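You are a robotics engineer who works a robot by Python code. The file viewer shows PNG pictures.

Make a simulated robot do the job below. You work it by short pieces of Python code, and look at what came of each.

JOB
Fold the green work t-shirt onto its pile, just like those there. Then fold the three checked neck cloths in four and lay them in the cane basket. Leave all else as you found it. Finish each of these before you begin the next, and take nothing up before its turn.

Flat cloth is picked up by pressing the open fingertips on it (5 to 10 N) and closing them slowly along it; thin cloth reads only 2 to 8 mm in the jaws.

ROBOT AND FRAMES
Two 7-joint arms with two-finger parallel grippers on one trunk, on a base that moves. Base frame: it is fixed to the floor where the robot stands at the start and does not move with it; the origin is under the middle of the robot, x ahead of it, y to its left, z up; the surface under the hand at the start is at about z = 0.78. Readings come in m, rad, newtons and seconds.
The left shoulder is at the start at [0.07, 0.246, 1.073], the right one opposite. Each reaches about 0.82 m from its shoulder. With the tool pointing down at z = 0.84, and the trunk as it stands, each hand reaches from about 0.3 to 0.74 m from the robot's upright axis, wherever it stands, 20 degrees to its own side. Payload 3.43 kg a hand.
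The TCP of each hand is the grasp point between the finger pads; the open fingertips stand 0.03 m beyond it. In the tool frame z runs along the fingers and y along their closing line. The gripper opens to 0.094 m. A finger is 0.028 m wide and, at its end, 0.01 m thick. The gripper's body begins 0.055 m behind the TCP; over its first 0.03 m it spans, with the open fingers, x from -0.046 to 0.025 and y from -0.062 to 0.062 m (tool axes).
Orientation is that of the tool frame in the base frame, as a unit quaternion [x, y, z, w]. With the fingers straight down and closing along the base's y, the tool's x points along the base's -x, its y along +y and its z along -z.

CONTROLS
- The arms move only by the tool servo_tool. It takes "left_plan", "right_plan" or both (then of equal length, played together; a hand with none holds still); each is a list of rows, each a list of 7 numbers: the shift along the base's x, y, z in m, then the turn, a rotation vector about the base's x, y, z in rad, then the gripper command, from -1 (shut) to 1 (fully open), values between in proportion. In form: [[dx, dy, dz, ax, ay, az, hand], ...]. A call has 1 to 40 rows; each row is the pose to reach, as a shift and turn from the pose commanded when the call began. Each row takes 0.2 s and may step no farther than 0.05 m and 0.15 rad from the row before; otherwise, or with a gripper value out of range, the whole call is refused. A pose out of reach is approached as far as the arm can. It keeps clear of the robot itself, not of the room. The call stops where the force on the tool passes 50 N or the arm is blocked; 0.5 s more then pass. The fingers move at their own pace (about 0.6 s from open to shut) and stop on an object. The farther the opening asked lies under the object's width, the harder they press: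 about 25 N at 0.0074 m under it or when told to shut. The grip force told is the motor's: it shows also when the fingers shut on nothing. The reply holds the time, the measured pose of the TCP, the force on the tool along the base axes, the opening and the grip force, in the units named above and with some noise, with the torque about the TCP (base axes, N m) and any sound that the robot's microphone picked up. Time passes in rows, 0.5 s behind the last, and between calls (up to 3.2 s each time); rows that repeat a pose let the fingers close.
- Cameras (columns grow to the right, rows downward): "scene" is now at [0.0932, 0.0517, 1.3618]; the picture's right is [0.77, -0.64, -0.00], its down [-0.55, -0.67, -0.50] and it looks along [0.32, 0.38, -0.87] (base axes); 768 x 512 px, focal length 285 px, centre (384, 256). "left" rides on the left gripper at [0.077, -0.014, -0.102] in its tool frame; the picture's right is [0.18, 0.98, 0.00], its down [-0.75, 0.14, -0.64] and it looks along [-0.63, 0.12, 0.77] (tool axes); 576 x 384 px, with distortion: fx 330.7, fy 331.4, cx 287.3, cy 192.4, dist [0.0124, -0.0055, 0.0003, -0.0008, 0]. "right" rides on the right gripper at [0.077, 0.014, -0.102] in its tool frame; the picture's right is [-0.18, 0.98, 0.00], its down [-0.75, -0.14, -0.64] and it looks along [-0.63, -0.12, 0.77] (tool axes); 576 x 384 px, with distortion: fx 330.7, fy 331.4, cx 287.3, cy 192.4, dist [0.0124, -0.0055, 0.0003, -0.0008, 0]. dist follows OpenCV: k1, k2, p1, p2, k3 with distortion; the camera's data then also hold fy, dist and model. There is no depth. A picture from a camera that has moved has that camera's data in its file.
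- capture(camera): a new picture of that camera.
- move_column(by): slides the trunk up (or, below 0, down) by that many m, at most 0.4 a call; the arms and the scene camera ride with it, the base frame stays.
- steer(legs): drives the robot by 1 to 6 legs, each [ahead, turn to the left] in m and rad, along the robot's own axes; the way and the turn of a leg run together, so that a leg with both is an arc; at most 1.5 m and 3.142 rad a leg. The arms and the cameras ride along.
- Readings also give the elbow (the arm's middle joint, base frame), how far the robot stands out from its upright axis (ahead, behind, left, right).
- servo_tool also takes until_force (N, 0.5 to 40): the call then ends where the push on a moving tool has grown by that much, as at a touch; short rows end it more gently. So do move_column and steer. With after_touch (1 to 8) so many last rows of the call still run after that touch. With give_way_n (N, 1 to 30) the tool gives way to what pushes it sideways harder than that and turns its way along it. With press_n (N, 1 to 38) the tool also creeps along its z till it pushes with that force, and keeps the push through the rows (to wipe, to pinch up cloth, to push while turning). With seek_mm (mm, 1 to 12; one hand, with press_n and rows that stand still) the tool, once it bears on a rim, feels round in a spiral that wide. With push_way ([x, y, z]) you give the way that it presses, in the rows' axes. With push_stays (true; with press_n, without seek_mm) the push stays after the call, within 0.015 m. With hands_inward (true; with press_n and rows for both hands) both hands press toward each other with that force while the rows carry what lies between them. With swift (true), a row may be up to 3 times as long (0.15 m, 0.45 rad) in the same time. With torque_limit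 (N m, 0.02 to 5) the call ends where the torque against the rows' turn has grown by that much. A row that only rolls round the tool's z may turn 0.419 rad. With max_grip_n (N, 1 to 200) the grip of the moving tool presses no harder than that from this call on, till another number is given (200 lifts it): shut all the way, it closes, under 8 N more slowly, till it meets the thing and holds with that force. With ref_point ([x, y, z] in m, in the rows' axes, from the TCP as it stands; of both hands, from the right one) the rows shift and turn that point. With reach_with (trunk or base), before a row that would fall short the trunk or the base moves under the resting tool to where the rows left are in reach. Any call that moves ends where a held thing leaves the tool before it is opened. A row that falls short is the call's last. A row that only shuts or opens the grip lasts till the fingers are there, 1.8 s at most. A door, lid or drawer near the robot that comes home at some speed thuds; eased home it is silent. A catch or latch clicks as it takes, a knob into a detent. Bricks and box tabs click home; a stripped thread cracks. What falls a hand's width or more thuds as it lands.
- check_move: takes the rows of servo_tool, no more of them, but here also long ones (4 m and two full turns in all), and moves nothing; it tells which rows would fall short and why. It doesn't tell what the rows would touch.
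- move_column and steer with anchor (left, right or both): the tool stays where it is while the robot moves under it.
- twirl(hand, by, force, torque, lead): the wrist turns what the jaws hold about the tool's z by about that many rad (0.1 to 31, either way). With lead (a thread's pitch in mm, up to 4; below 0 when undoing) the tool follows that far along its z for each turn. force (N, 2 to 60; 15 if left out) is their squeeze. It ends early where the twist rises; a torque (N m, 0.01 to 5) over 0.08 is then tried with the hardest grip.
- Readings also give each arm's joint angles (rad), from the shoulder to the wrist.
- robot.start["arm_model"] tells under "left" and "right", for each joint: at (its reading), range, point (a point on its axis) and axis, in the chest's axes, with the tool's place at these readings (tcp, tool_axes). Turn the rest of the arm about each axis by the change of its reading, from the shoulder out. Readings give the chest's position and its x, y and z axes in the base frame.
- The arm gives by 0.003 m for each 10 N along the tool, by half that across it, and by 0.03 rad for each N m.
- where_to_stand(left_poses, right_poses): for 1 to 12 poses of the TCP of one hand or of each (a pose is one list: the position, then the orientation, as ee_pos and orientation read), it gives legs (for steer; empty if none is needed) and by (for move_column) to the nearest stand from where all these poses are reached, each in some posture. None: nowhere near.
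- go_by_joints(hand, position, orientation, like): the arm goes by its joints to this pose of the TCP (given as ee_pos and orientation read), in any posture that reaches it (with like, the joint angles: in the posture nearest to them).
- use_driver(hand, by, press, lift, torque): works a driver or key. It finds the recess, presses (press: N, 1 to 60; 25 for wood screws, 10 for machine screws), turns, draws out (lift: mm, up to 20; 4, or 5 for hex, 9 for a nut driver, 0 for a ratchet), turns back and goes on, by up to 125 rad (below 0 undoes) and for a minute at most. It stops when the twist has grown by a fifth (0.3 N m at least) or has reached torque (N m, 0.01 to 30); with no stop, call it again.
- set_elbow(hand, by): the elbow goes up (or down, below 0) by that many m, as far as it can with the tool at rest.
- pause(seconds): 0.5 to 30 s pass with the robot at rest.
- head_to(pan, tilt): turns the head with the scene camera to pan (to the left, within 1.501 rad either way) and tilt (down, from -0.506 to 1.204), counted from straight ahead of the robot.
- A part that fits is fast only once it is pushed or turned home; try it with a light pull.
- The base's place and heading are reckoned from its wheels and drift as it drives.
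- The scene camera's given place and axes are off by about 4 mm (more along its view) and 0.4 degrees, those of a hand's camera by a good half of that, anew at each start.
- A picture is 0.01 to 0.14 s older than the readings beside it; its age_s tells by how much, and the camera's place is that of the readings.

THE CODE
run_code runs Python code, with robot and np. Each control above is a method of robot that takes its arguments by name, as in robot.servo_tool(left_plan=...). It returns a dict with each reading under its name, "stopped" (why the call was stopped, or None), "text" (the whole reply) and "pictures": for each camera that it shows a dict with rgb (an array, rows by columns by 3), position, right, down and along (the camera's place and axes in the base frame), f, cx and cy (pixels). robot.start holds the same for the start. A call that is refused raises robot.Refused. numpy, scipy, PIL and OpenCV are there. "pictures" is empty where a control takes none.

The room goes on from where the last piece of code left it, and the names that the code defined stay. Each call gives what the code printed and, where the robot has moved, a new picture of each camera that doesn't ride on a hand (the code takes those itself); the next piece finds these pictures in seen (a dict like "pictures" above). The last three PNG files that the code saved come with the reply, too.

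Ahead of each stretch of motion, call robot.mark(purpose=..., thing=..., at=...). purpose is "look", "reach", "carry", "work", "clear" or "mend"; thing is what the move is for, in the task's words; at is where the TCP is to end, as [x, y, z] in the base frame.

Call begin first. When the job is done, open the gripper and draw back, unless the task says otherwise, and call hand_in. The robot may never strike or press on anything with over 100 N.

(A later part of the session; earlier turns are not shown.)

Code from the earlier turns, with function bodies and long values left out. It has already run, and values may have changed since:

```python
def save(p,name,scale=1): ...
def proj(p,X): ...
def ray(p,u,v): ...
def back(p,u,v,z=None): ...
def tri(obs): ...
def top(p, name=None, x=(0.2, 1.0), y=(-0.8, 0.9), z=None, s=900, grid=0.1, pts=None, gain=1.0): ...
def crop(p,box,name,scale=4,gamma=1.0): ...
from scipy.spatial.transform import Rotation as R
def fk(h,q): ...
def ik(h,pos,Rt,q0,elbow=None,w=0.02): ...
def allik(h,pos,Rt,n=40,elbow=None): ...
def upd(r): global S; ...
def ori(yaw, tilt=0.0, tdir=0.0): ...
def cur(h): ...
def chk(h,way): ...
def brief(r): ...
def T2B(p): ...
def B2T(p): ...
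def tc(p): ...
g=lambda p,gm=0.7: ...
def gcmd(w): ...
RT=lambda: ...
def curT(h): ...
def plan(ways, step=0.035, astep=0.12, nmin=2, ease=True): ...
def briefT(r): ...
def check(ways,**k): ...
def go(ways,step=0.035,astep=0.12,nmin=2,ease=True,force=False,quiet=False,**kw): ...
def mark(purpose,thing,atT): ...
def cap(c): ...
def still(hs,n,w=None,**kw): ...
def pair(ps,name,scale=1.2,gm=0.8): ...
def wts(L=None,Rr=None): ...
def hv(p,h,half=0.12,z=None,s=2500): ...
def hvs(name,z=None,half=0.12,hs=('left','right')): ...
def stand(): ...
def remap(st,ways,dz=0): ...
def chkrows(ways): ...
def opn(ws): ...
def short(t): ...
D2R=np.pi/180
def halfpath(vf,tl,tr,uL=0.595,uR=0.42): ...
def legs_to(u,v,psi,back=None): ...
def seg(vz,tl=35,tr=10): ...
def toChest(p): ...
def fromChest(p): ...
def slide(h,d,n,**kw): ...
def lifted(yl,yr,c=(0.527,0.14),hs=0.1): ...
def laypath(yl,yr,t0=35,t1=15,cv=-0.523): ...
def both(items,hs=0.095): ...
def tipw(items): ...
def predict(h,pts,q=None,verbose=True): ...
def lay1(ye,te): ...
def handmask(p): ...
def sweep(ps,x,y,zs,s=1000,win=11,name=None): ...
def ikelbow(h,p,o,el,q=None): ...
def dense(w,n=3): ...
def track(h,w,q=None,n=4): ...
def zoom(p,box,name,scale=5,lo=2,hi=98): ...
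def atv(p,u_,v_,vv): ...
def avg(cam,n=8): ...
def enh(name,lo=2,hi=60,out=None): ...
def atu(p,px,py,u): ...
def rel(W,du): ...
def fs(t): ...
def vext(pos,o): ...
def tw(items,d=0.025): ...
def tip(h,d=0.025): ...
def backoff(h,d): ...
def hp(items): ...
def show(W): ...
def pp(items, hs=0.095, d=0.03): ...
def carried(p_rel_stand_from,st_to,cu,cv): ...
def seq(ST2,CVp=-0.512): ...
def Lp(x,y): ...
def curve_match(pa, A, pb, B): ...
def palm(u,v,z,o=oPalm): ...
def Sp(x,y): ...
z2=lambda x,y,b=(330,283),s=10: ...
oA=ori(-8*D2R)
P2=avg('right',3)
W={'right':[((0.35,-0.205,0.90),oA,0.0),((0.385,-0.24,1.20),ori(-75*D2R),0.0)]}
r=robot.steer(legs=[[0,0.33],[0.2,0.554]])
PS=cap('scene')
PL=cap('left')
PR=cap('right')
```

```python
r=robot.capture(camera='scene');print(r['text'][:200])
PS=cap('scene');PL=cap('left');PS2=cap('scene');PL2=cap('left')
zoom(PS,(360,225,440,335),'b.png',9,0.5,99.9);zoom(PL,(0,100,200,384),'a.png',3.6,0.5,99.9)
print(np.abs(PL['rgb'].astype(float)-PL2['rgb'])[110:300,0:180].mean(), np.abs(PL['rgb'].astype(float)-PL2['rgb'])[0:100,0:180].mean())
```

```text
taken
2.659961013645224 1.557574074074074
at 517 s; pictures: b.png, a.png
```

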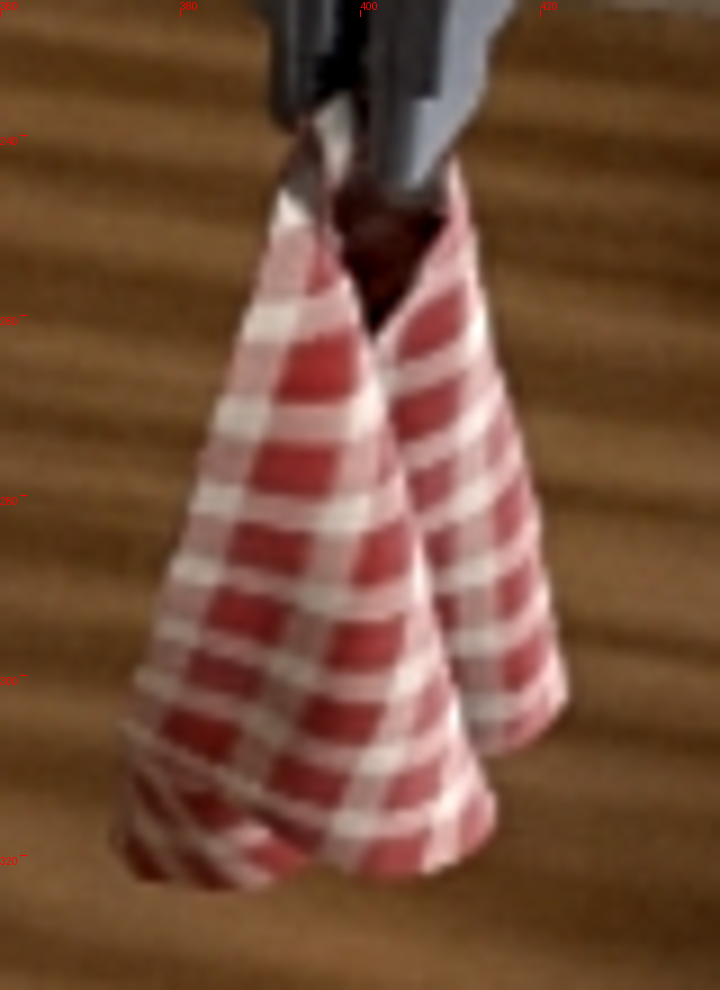

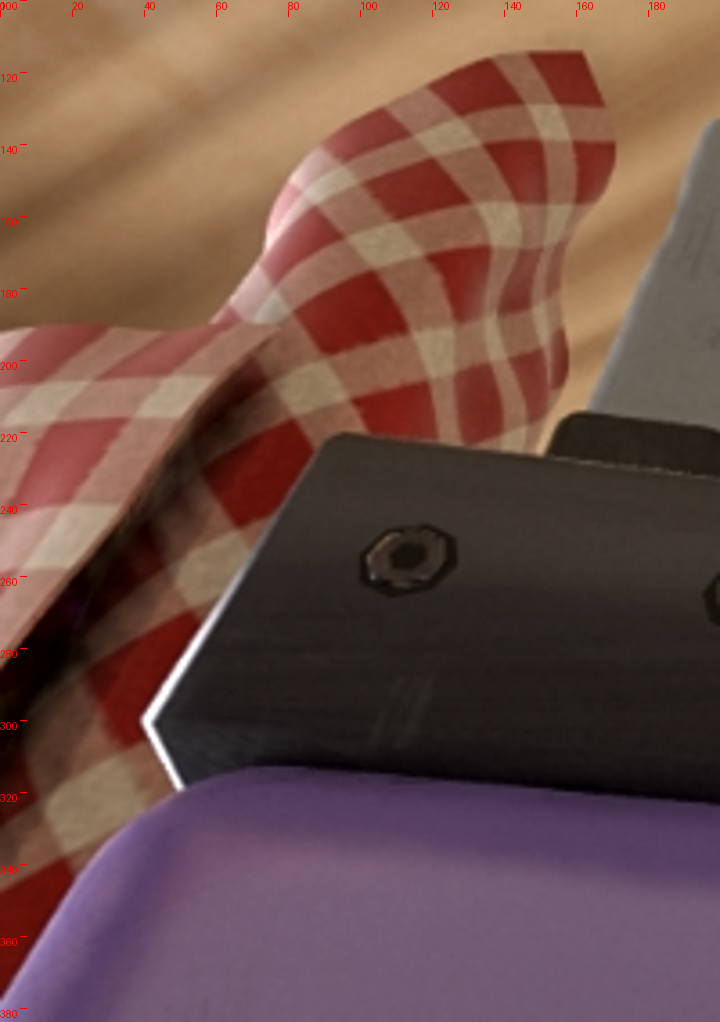

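```python
zs=lambda x,y:(360+x/9,225+y/9); zl=lambda x,y:(x/3.6,100+y/3.6)
print('B',tri([(PS,*zs(120,722)),(PL,*zl(282,327))]))
print('pale1',tri([(PS,*zs(160,688)),(PL,*zl(180,400))]))
print('pale2',tri([(PS,*zs(178,636)),(PL,*zl(75,528))]))
print('pale1b',tri([(PS,*zs(275,725)),(PL,*zl(28,400))]))
PLn=cap('left');PSn=cap('scene')
zoom(PSn,(360,225,440,335),'b.png',9,0.5,99.9);zoom(PLn,(0,100,200,384),'a.png',3.6,0.5,99.9)
print(PS['position'],PL['position'],PLn.get('age_s'))
```

```text
B (array([0.692, 0.1  , 0.935]), [0.000220530261637395, 0.0002205302616374321])
pale1 (array([0.689, 0.089, 0.954]), [0.0029950156673389317, 0.0029950156673388757])
pale2 (array([0.689, 0.084, 0.983]), [0.00394016840258076, 0.00394016840258059])
pale1b (array([0.68 , 0.059, 0.951]), [0.0069888143627053435, 0.006988814362705141])
[0.4   0.036 1.548] [0.619 0.298 1.117] 0.101
at 518 s; pictures: b.png, a.png
```

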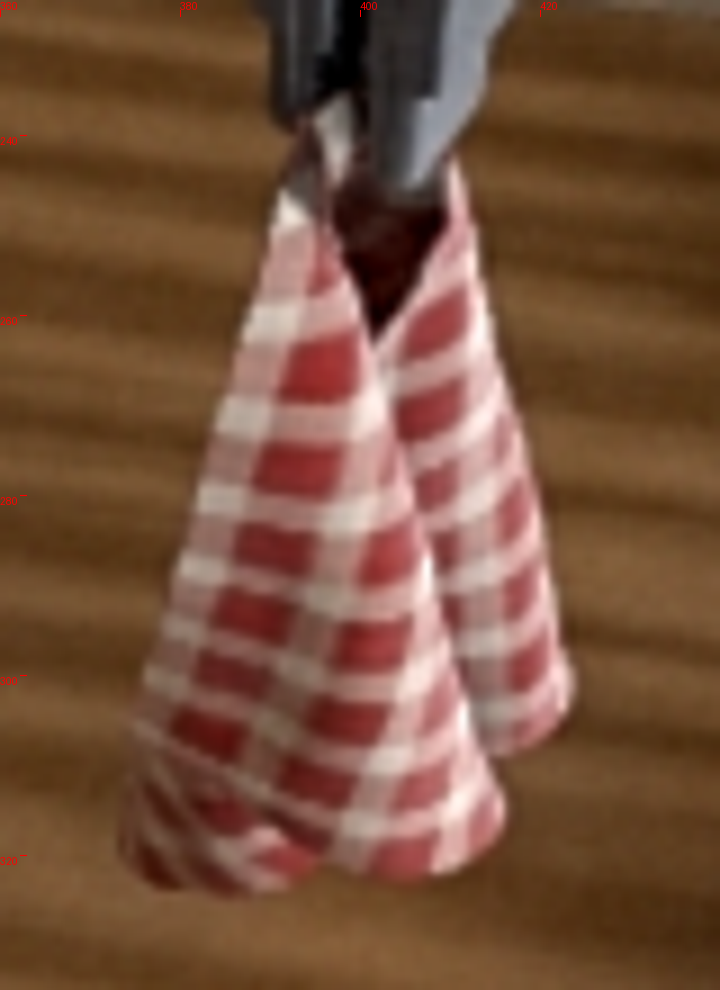

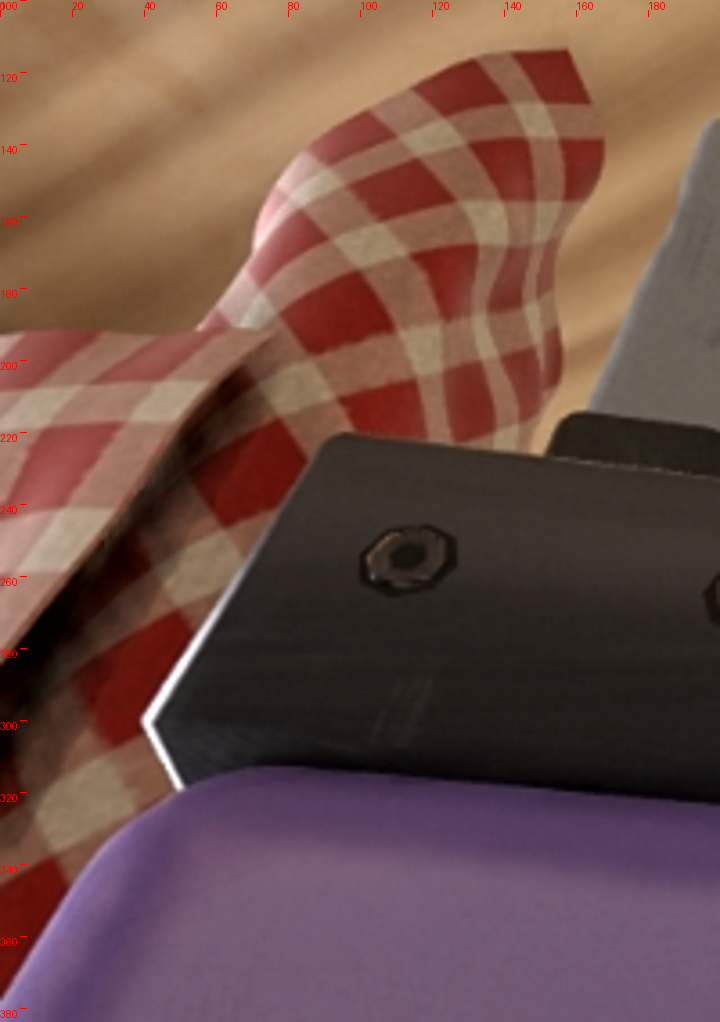

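```python
B=np.array([0.691,0.098,0.935])
def sgrip(B,az,t,depth=0.026,along=0.012,sgn=0):
    o=ori((az+sgn*180)*D2R,t*D2R,az*D2R);M=o.as_matrix();d=M[:,2];e=M[:,0]*np.sign(M[2,0])
    tipp=B+depth*d+along*e
    return tipp-0.03*d,o,d,e
for az,t in((-100,72),(-90,65),(-80,65),(-70,70)):
    p,o,d,e=sgrip(B,az,t)
    W={'left':[(p-0.07*d,o,0.045),(p,o,0.045)]}
    print(az,t,p.round(3),fs(check(W)))
    try: print(track('left',[curT('left')]+[(w[0],w[1]) for w in W['left']]))
    except Exception as ex: print(ex)
```

```text
-100 72 [0.691 0.098 0.948] OK
[0.7  0.16 0.97] [ 0.45  1.    2.3   1.73 -0.45 -1.32 -1.27] 0.0 el [0.45 0.5  1.11]
[0.69 0.1  0.95] [ 0.46  0.87  2.22  1.75 -0.62 -1.17 -1.25] 0.0 el [0.46 0.48 1.08]
[ 0.46   0.87   2.223  1.748 -0.623 -1.168 -1.253]
-90 65 [0.691 0.097 0.948] OK
[0.69 0.16 0.98] [ 0.43  1.16  2.27  1.96 -0.65 -0.97 -1.2 ] 0.0 el [0.43 0.53 1.14]
[0.69 0.1  0.95] [ 0.48  0.98  2.16  1.92 -0.88 -0.87 -1.11] 0.0 el [0.46 0.5  1.1 ]
[ 0.479  0.977  2.155  1.915 -0.876 -0.865 -1.111]
-80 65 [0.691 0.097 0.948] OK
[0.68 0.16 0.98] [ 0.35  1.27  2.25  2.1  -0.73 -0.66 -1.23] 0.0 el [0.41 0.54 1.16]
[0.69 0.1  0.95] [ 0.47  1.05  2.1   2.02 -1.03 -0.59 -1.04] 0.0 el [0.45 0.51 1.11]
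[ 0.469  1.048  2.097  2.016 -1.031 -0.59  -1.044]
-70 70 [0.691 0.098 0.948] OK
[0.67 0.16 0.97] [-0.05  1.26  2.55  2.19 -0.74 -0.44 -1.39] 0.0 el [0.38 0.54 1.15]
[0.69 0.1  0.95] [ 0.26  1.05  2.22  2.08 -1.15 -0.37 -1.07] 0.0 el [0.42 0.51 1.1 ]
[ 0.265  1.046  2.225  2.075 -1.146 -0.371 -1.071]
at 518 s; pictures: scene
```

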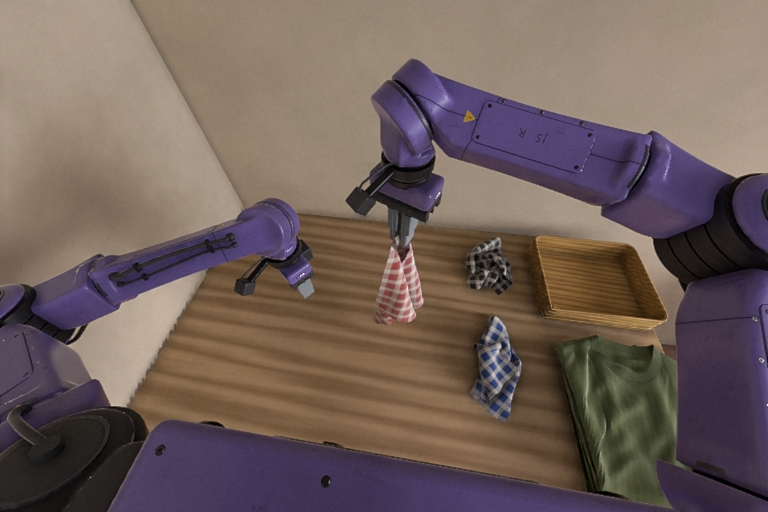

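```python
p,o,d,e=sgrip(B,-100,72)
mark('reach','red checked neck cloth',p)
go({'left':[(p-0.065*d,o,0.045)]})
PL=cap('left');PS=cap('scene')
zoom(PS,(330,225,450,345),'b.png',8,0.5,99.9);crop(PL,(0,0,576,384),'a.png',2)
```

```text
t 522.1 stopped None
  left [0.7025, 0.1595, 0.9675] yaw -100 z [-0.16, -0.94, -0.31] F [-1.9, -1.3, 1.6] w 0.0448 gf 0.0 q [0.55, 1.03, 2.16, 1.73, -0.39, -1.26, -1.34] el [0.46, 0.51, 1.12]
  right [0.7201, 0.0467, 1.1975] yaw -25 z [-0.01, 0.0, -1.0] F [-0.3, -0.5, -0.1] w 0.0107 gf 9.6 q [1.86, 0.26, 1.62, 1.59, 1.16, 2.07, -2.06] el [0.62, -0.27, 1.34]
  base [0.277, 0.027] -0.021 chestz 1.2579 out [0.5, 0.27, 0.56, 0.35]
  > left joints allow a turn about the tool's z of: [1.745, -5.236]
at 522 s; pictures: scene, b.png, a.png
```

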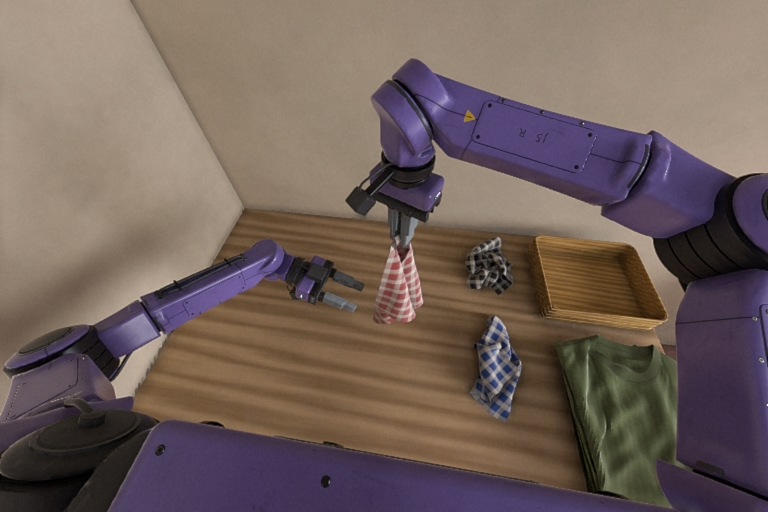

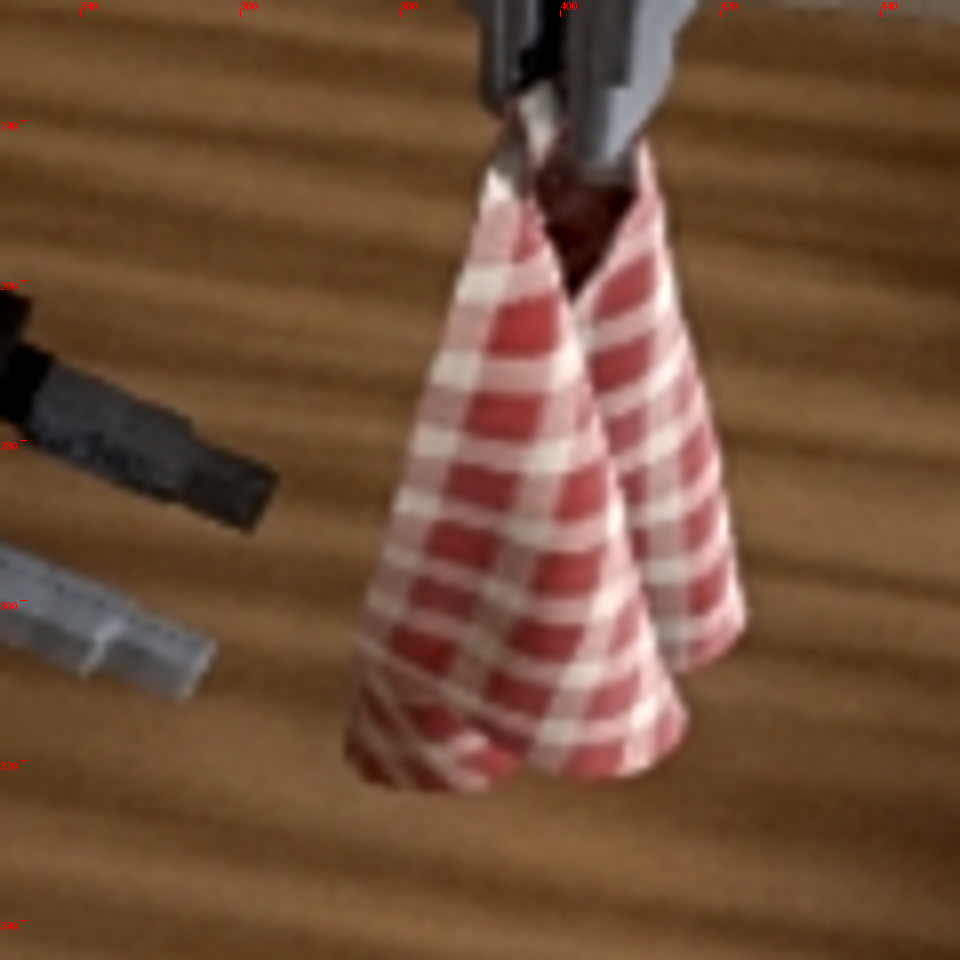

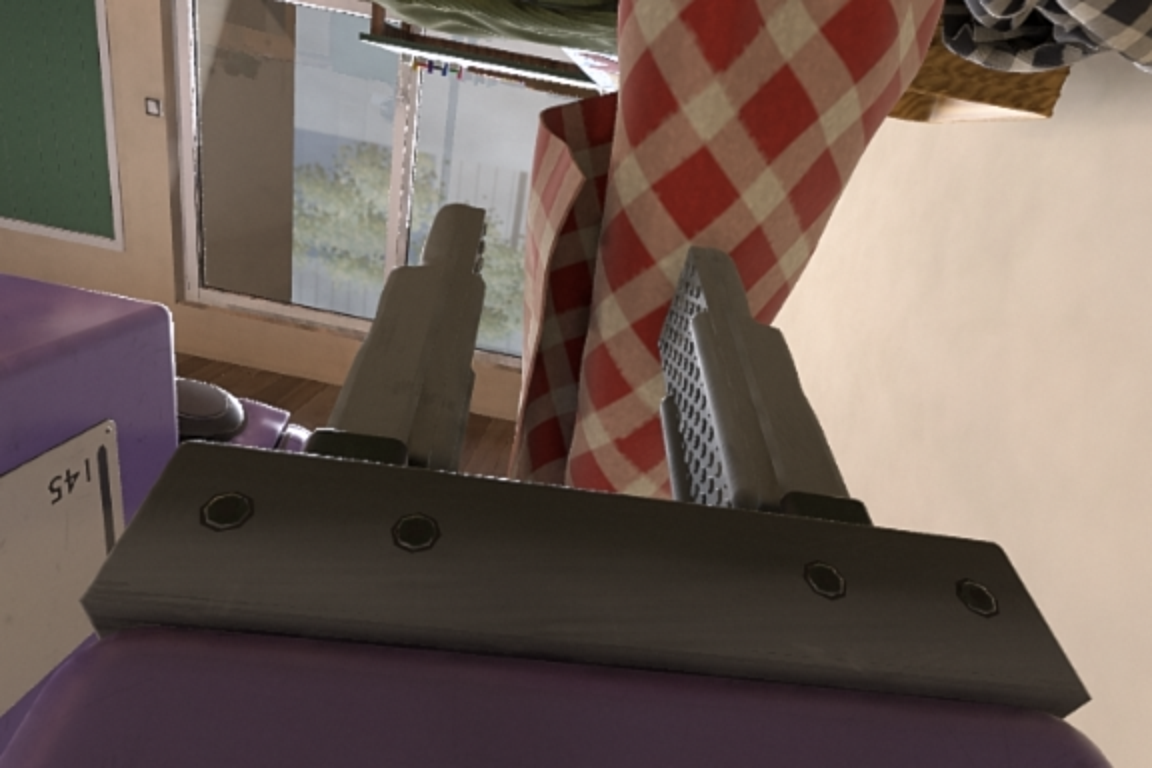

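```python
PL2=cap('left');PS2=cap('scene')
zs=lambda x,y:(330+x/8,225+y/8)
Bn,err=tri([(PS,*zs(355,645)),(PL,586/2,178/2)]);print(Bn,err)
Bn2,err=tri([(PLn,*zl(272,330)),(PL,586/2,178/2)]);print(Bn2,err)
def at_scale(p,a,b,L):
    ra,rb=ray(p,*a),ray(p,*b);D=L/np.arccos(ra@rb);return np.asarray(p['position'])+D*(ra+rb)/2,D
print(at_scale(PL,(710/2,92/2),(760/2,200/2),0.031), at_scale(PL,(640/2,305/2),(600/2,440/2),0.044))
def toolc(h,X):
    p,o=curT(h);return (o.inv().apply(np.array(X)-p)).round(4)
print(toolc('left',Bn))
zoom(PL2,(230,20,380,250),'a.png',4.5,0.5,99.5)
```

```text
[0.691 0.097 0.938] [0.0021552882250554756, 0.002155288225055483]
[0.692 0.101 0.938] [0.0017636844455605042, 0.0017636844455603004]
(array([0.73 , 0.09 , 0.925]), np.float64(0.19308434641392355)) (array([0.713, 0.086, 0.995]), np.float64(0.20853924452265474))
[ 0.008 -0.001  0.07 ]
at 522 s; pictures: a.png
```

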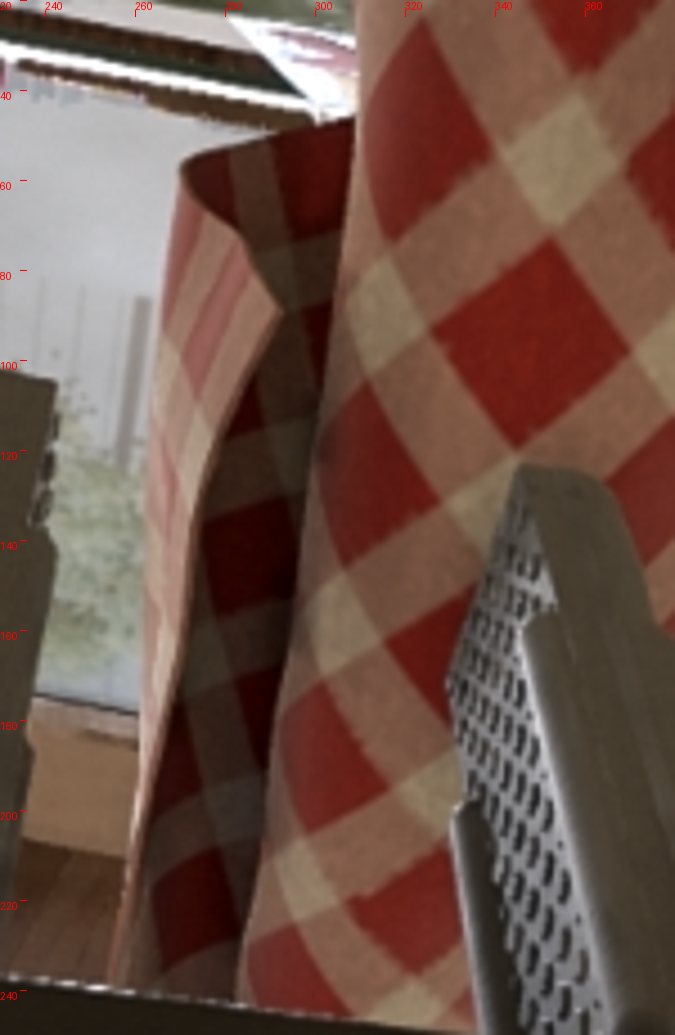

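```python
p0,o=curT('left')
p1=p0+o.apply([-0.003,-0.012,0.02]);p2=p0+o.apply([-0.003,-0.012,0.067])
mark('reach','red checked neck cloth',p2)
go({'left':[(p1,o,0.03),(p2,o,0.03)]},step=0.015,quiet=True)
P1=cap('left');PS=cap('scene')
zoom(PS,(330,225,450,345),'b.png',8,0.5,99.9);crop(P1,(150,0,450,260),'a.png',3.5)
```

```text
at 524 s; pictures: scene, b.png, a.png
```

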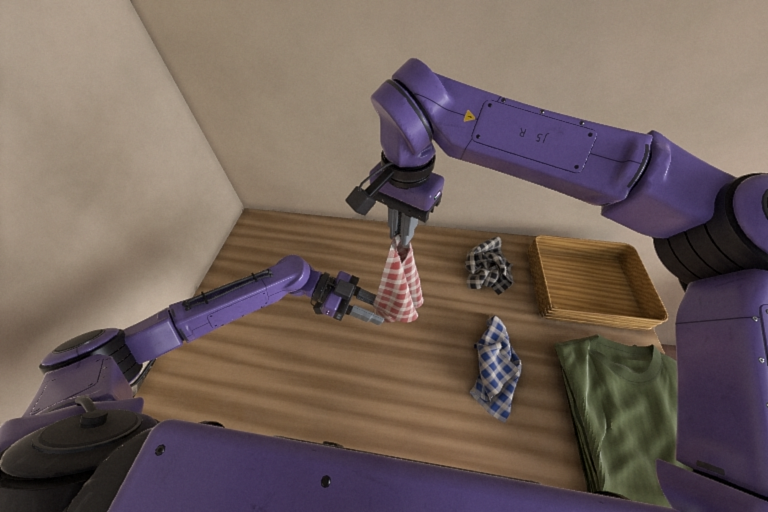

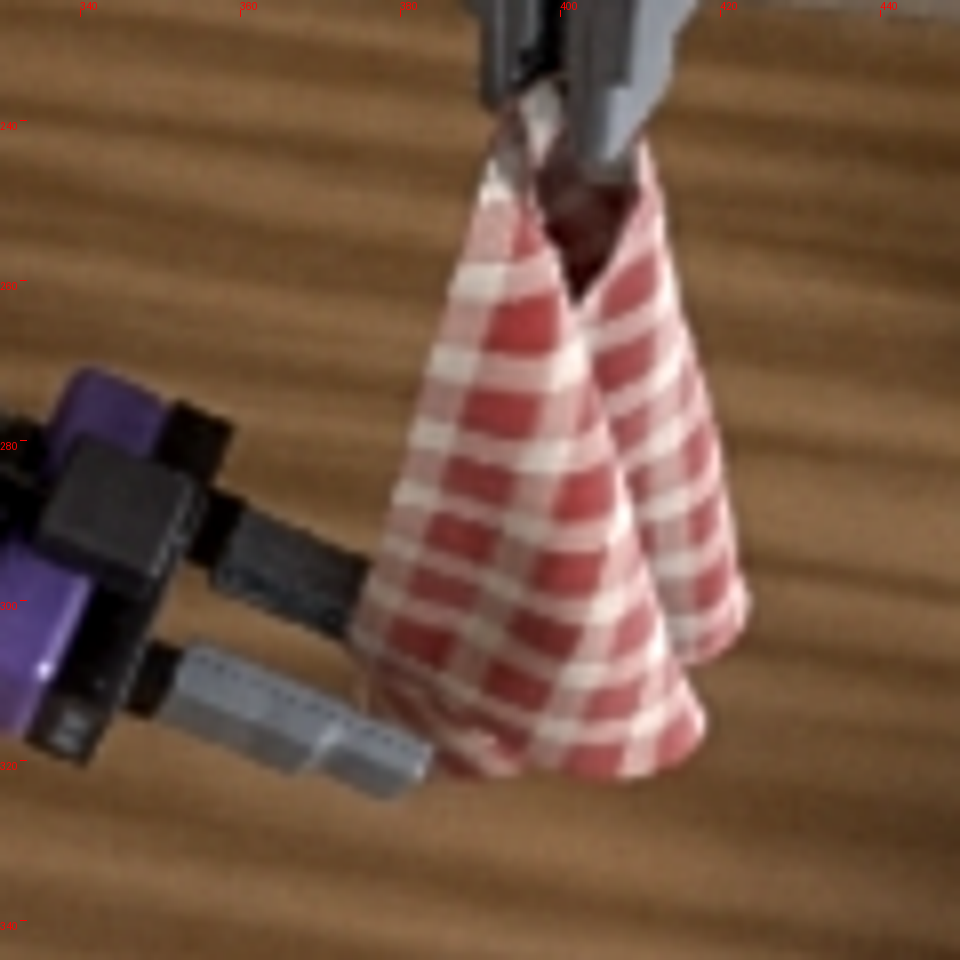

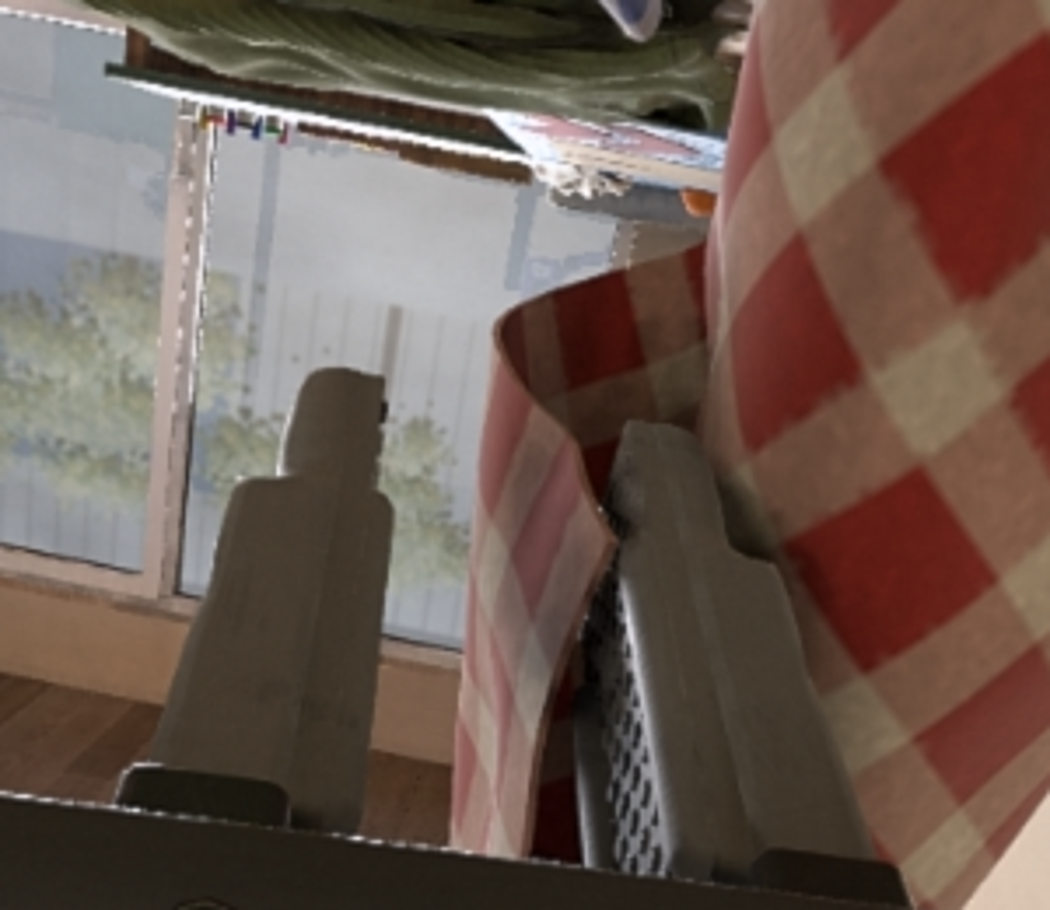

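```python
p0,o=curT('left');p1=p0+o.apply([0,0.005,0.002])
go({'left':[(p1,o,0.0),(p1,o,0.0)]},nmin=5,ease=False,max_grip_n=12)
P1=cap('left');crop(P1,(150,0,450,260),'a.png',3.5)
```

```text
t 526.5 stopped None
  left [0.6838, 0.095, 0.9487] yaw -100 z [-0.16, -0.94, -0.31] F [-2.2, -1.0, 1.5] w 0.0063 gf 22.9 q [0.54, 0.92, 2.09, 1.78, -0.56, -1.09, -1.32] el [0.47, 0.48, 1.09]
  right [0.7201, 0.0467, 1.1975] yaw -25 z [-0.01, 0.0, -1.0] F [-0.4, -0.4, 0.1] w 0.0107 gf 9.7 q [1.86, 0.26, 1.62, 1.59, 1.16, 2.07, -2.06] el [0.62, -0.27, 1.34]
  base [0.277, 0.027] -0.021 chestz 1.2577 out [0.5, 0.27, 0.54, 0.35]
  > left joints allow a turn about the tool's z of: [1.92, -5.411]
at 527 s; pictures: scene, a.png
```

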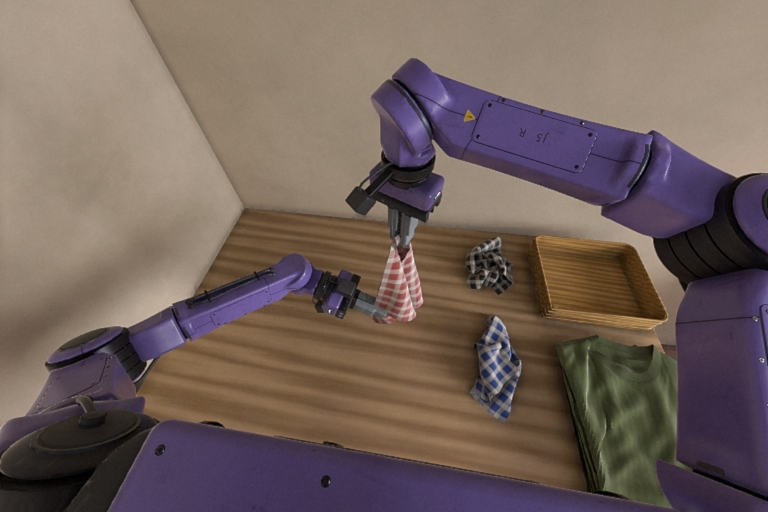

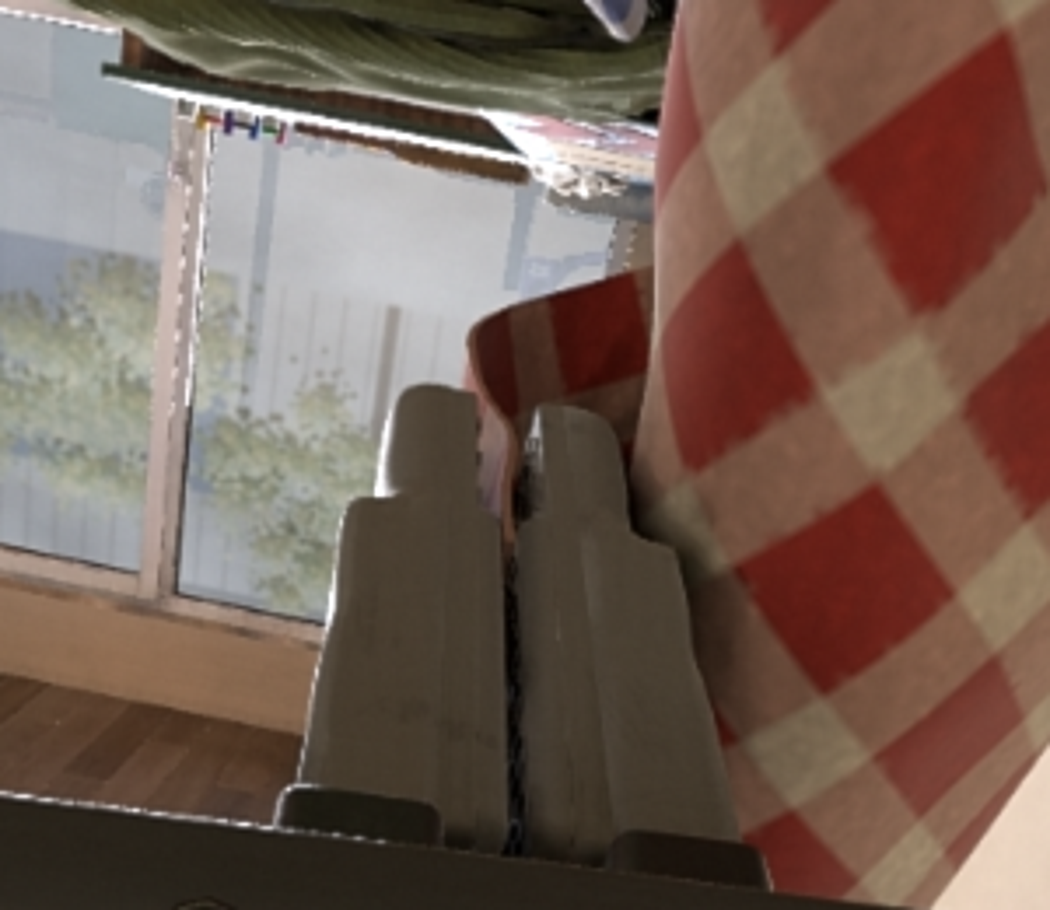

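```python
from scipy.spatial.transform import Slerp
def tipp(h): 
    p,o=curT(h);return p+0.03*o.as_matrix()[:,2]
def swing(tL,oL,tR,oR,n=4,dmax=None):
    # fingertips move so that the line between them turns evenly and keeps its length
    a0,b0=tipp('left'),tipp('right');m0=(a0+b0)/2;d0=a0-b0;m1=(np.array(tL)+tR)/2;d1=np.array(tL)-tR
    rot=R.align_vectors([d1/np.linalg.norm(d1)],[d0/np.linalg.norm(d0)])[0].as_rotvec()
    SL=Slerp([0,1],R.concatenate([curT('left')[1],oL]));SR=Slerp([0,1],R.concatenate([curT('right')[1],oR]))
    WL=[];WR=[]
    for s in np.linspace(0,1,n+1)[1:]:
        L=np.linalg.norm(d0)*(1-s)+np.linalg.norm(d1)*s
        d=R.from_rotvec(rot*s).apply(d0/np.linalg.norm(d0))*L;m=m0*(1-s)+m1*s
        WL+=tw([(m+d/2,SL(s),None)],0.03);WR+=tw([(m-d/2,SR(s),None)],0.03)
    return {'left':WL,'right':WR}
print(np.linalg.norm(tipp('left')-tipp('right')))
W=swing((0.68,0.15,1.12),ori(-90*D2R,10*D2R,-90*D2R),(0.68,-0.07,1.12),ori(-60*D2R))
print(check(W));print(track('left',[curT('left')]+[(w[0],w[1]) for w in W['left']]))
```

```text
0.2325552061783331
12 rows: every row is in reach
[0.68 0.13 0.99] [ 0.71  1.11  2.04  2.   -0.81 -1.06 -0.95] 0.0 el [0.47 0.52 1.15]
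[0.68 0.15 1.03] [ 0.93  1.19  2.02  2.15 -0.96 -1.25 -0.51] 0.0 el [0.47 0.53 1.19]
[0.68 0.16 1.09] [ 1.2   1.13  1.99  2.21 -0.93 -1.61 -0.07] 0.0 el [0.5  0.52 1.21]
[0.68 0.16 1.15] [ 1.53  0.95  1.86  2.16 -0.72 -2.    0.34] 0.0 el [0.55 0.49 1.26]
[ 1.533  0.949  1.862  2.161 -0.725 -2.001  0.344]
at 527 s; pictures: scene
```

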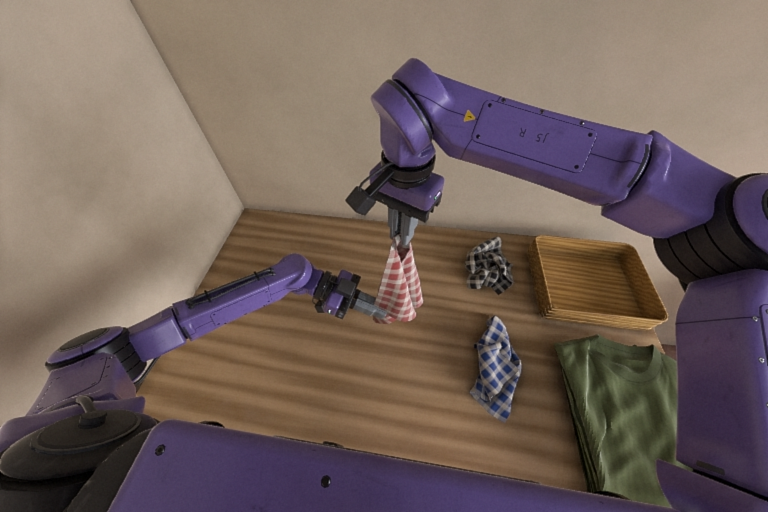

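```python
mark('work','red checked neck cloth',W['left'][-1][0])
go(W,step=0.025,astep=0.1)
PS=cap('scene');PL=cap('left');PR=cap('right')
zoom(PS,(290,220,520,420),'b.png',4.6,0.5,99.9);pair([PL,PR],'a.png',1.5,1.0)
```

```text
t 529.7 stopped None
  left [0.6801, 0.1554, 1.15] yaw -90 z [0.0, -0.17, -0.99] F [0.1, -0.4, 0.2] w 0.0063 gf 22.8 q [1.52, 0.94, 1.87, 2.16, -0.72, -2.02, 0.36] el [0.55, 0.49, 1.25]
  right [0.6802, -0.0706, 1.1502] yaw -60 z [0.0, -0.0, -1.0] F [-0.2, 0.6, 0.6] w 0.0107 gf 8.6 q [1.75, 0.69, 1.63, 2.04, 1.09, 2.05, -1.44] el [0.58, -0.39, 1.3]
  base [0.277, 0.027] -0.021 chestz 1.2575 out [0.46, 0.27, 0.53, 0.47]
  > left joints allow a turn about the tool's z of: [4.014, -4.014]
  > right joints allow a turn about the tool's z of: [4.887, -1.571]
at 530 s; pictures: scene, b.png, a.png
```

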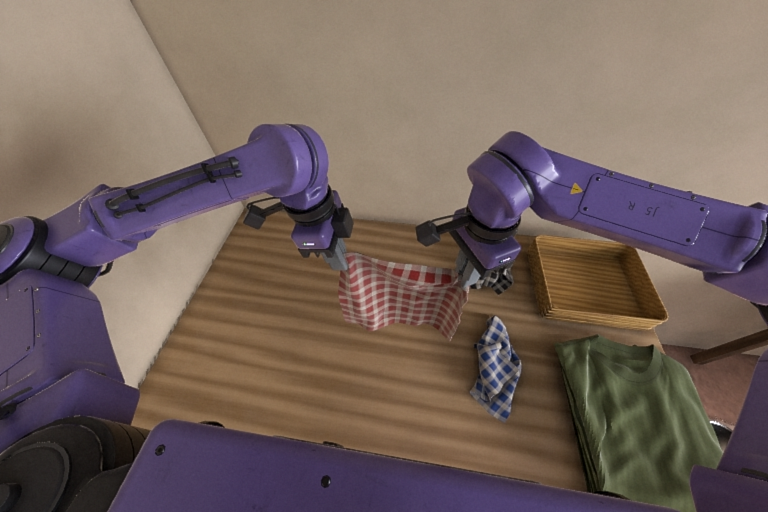

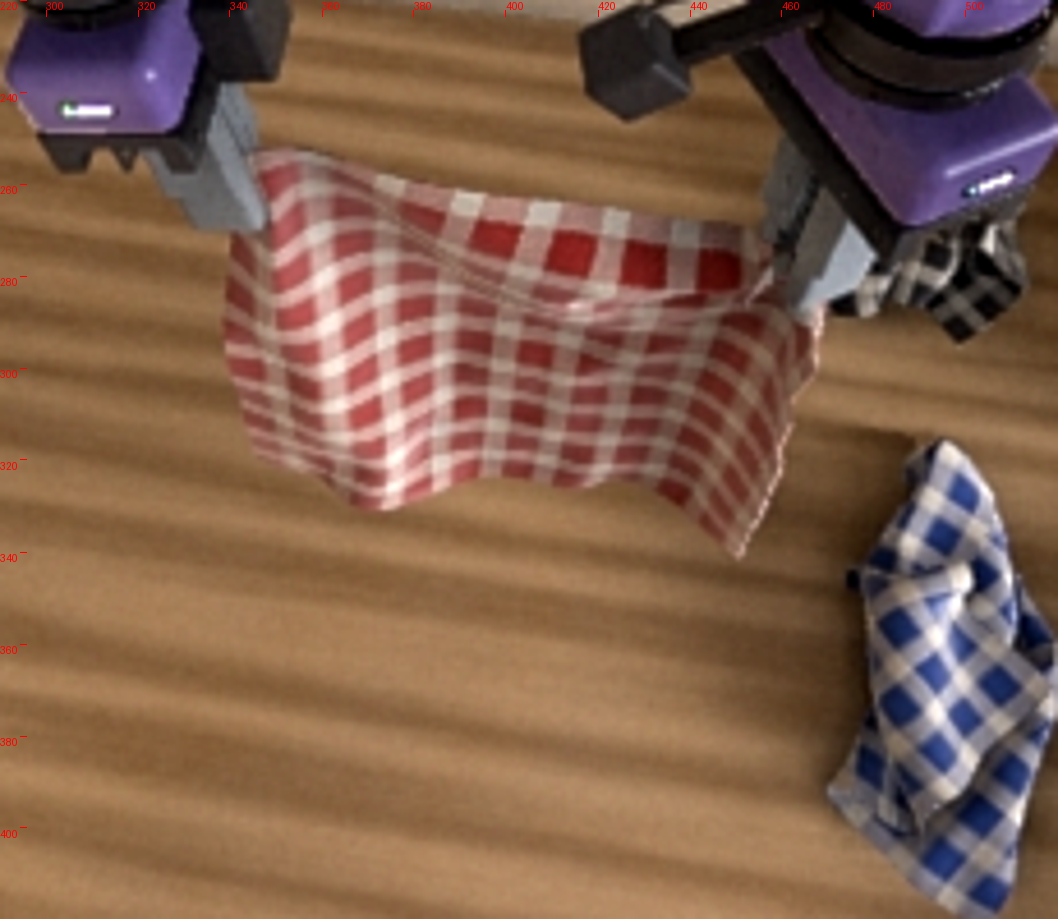

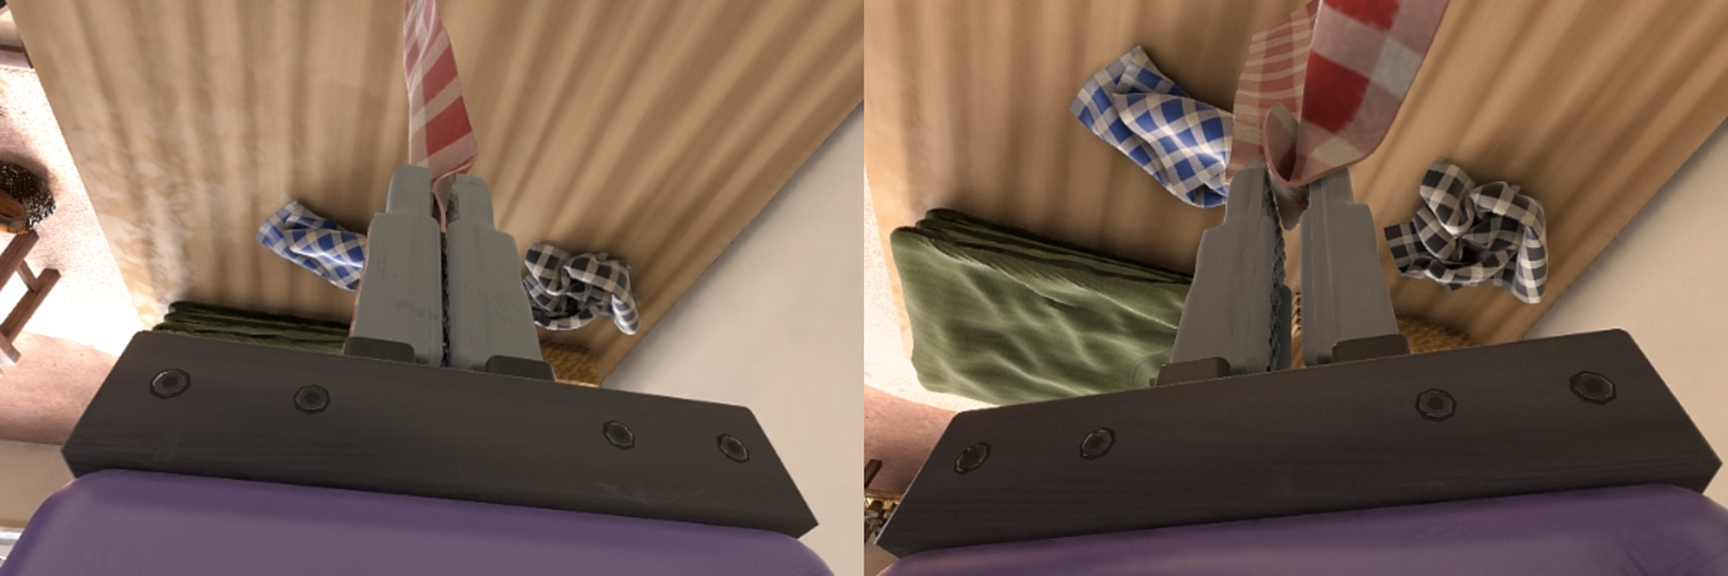

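```python
PS=avg('scene',4);PL=cap('left');PR=avg('right',4)
zoom(PS,(330,240,490,350),'b.png',7,0.5,99.9);zoom(PR,(200,0,420,200),'a.png',4.5,0.5,99.5)
for n,px in dict(C=(344.3,317.8),D=(450.9,341),mid=(410,325)).items():
    print(n,atu(PS,*px,0.68).round(3))
```

```text
C [0.68  0.175 0.864]
D [ 0.68  -0.108  0.797]
mid [0.68  0.007 0.87 ]
at 532 s; pictures: b.png, a.png
```

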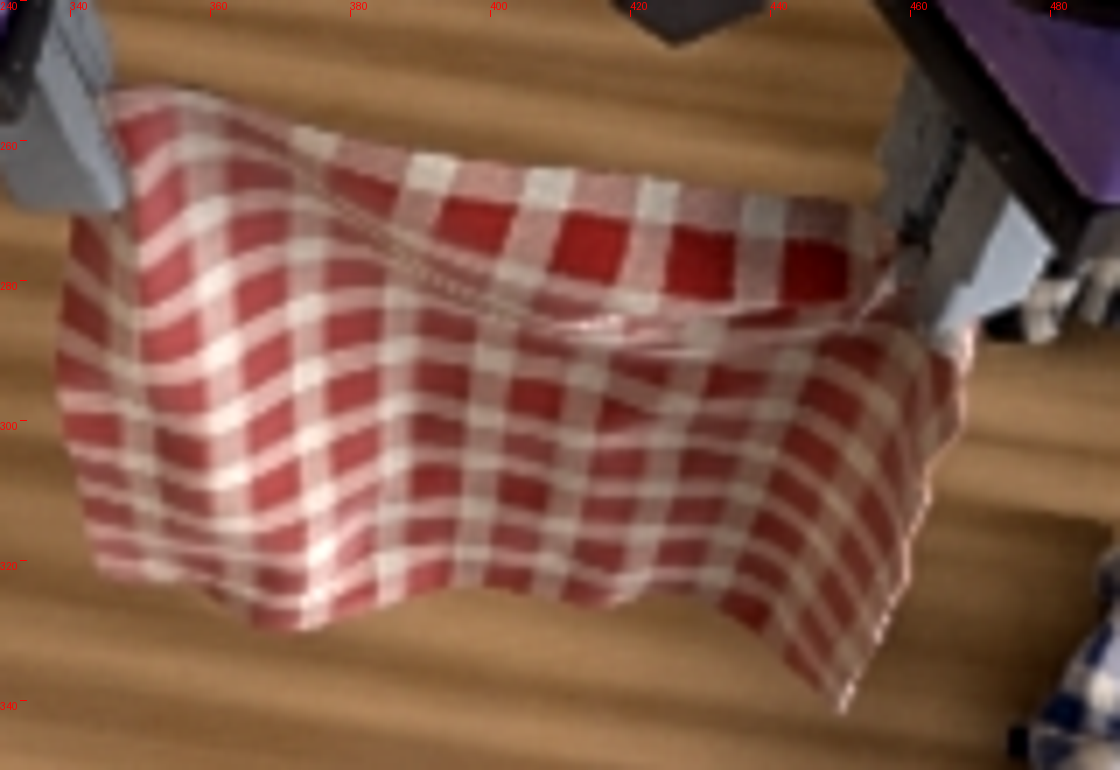

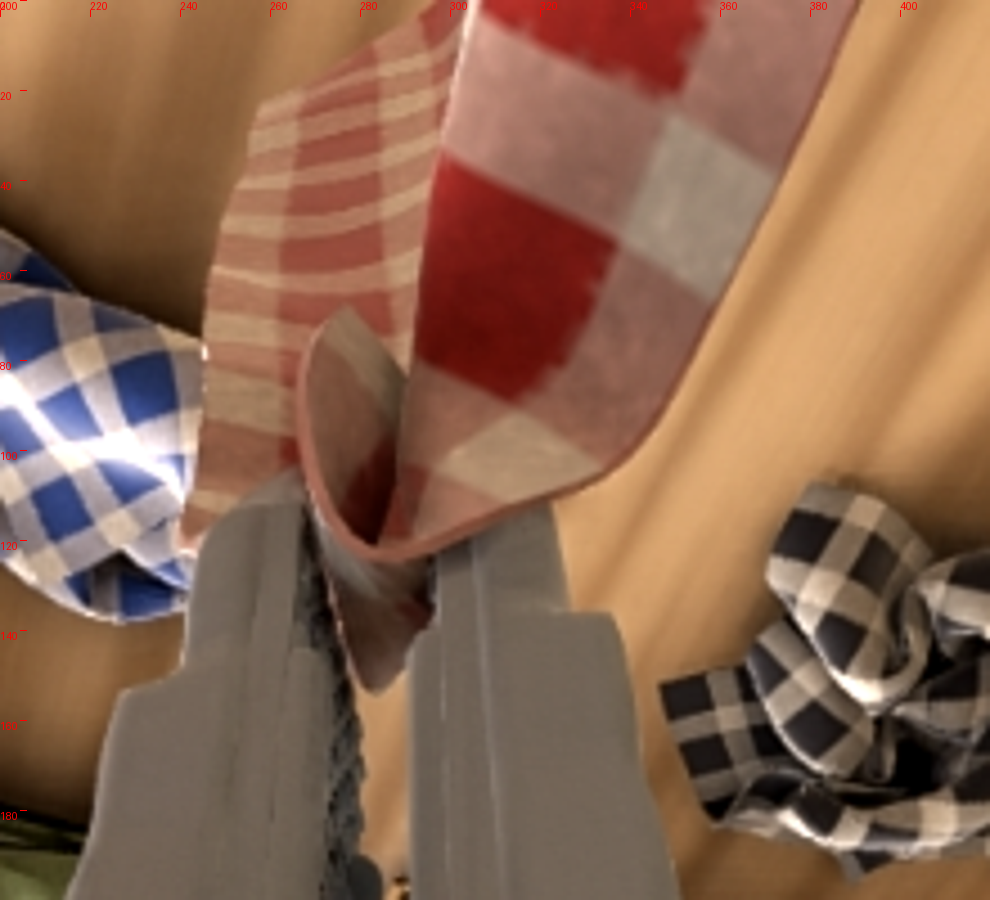

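```python
def pairw(items,yl=-90,yr=-60,half=0.113,inl=8,trk=1.0):
    # items: (u,vc,z,tilt[,w]); tilt>0: fingers point away from the robot
    WL=[];WR=[]
    for it in items:
        u,vc,z,t=it[:4];w=it[4] if len(it)>4 else None
        ul,ur=(u if np.ndim(u) else (u,u))
        oL=R.from_rotvec([0,-t*D2R,0])*ori(yl*D2R,inl*D2R,-90*D2R);oR=R.from_rotvec([0,-t*trk*D2R,0])*ori(yr*D2R)
        WL+=tw([((ul,vc+half,z),oL,w)],0.03);WR+=tw([((ur,vc-half,z),oR,w)],0.03)
    return {'left':WL,'right':WR}
P1_=[(0.615,0.055,1.075,0),(0.62,0.055,1.048,0),(0.68,0.055,1.018,0),(0.75,0.055,0.968,0),(0.85,0.055,0.895,0)]
P2_=[(0.80,0.055,0.895,10),(0.75,0.055,0.865,30),(0.70,0.055,0.82,45),(0.68,0.055,0.80,45)]
W=pairw(P1_+P2_,trk=0.6)
print(W['left'][-1][1].as_matrix()[:,2])
print(check(W))
for h in('left','right'):track(h,[curT(h)]+[(w[0],w[1]) for w in W[h]])
```

```text
[ 0.7   -0.139 -0.7  ]
21 rows: every row is in reach
[0.62 0.17 1.1 ] [ 1.43  1.1   1.85  2.43 -0.84 -1.93  0.4 ] 0.0 el [0.51 0.51 1.24]
[0.62 0.17 1.08] [ 1.35  1.1   1.82  2.42 -0.96 -1.88  0.36] 0.0 el [0.51 0.51 1.23]
[0.68 0.17 1.05] [ 1.28  1.01  1.81  2.2  -1.06 -1.85  0.21] 0.0 el [0.53 0.5  1.21]
[0.75 0.17 1.  ] [ 1.2   0.87  1.8   1.91 -1.19 -1.77  0.01] 0.0 el [0.55 0.47 1.19]
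[0.85 0.17 0.92] [ 1.13  0.6   1.81  1.36 -1.32 -1.66 -0.33] 0.0 el [0.59 0.41 1.15]
[0.79 0.17 0.92] [ 1.05  0.8   1.79  1.77 -1.58 -1.51 -0.17] 0.0 el [0.55 0.46 1.15]
[0.74 0.17 0.89] [ 0.82  0.97  1.72  2.11 -2.3  -1.28  0.1 ] 0.0 el [0.5  0.49 1.13]
[0.68 0.17 0.84] [ 1.54  0.6   0.56  2.15 -2.84 -1.35  1.2 ] 0.0 el [0.6  0.42 1.22]
[0.66 0.17 0.82] [ 1.52  0.49  0.48  2.13 -2.84 -1.43  1.36] 0.0 el [0.61 0.39 1.22]
[ 0.62 -0.06  1.1 ] [ 1.64  0.71  1.64  2.27  1.03  1.98 -1.2 ] 0.0 el [ 0.58 -0.39  1.27]
[ 0.62 -0.06  1.08] [ 1.59  0.71  1.59  2.26  0.98  1.93 -1.19] 0.0 el [ 0.58 -0.39  1.26]
[ 0.68 -0.06  1.05] [ 1.56  0.66  1.53  2.05  0.95  1.86 -1.31] 0.0 el [ 0.58 -0.38  1.25]
[ 0.75 -0.06  1.  ] [ 1.48  0.56  1.49  1.76  0.93  1.75 -1.45] 0.0 el [ 0.6  -0.35  1.23]
[ 0.85 -0.06  0.92] [ 1.36  0.31  1.47  1.18  0.97  1.6  -1.7 ] 0.0 el [ 0.62 -0.29  1.19]
[ 0.8  -0.06  0.92] [ 1.35  0.48  1.45  1.56  0.82  1.55 -1.43] 0.0 el [ 0.6  -0.33  1.19]
[ 0.74 -0.06  0.89] [ 1.27  0.59  1.36  1.87  0.46  1.47 -1.08] 0.0 el [ 0.58 -0.36  1.17]
[ 0.69 -0.06  0.85] [ 1.16  0.6   1.22  2.    0.06  1.49 -0.81] 0.0 el [ 0.57 -0.37  1.14]
[ 0.67 -0.06  0.83] [ 1.11  0.59  1.19  2.   -0.01  1.49 -0.76] 0.0 el [ 0.56 -0.36  1.13]
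at 532 s; pictures: scene
```

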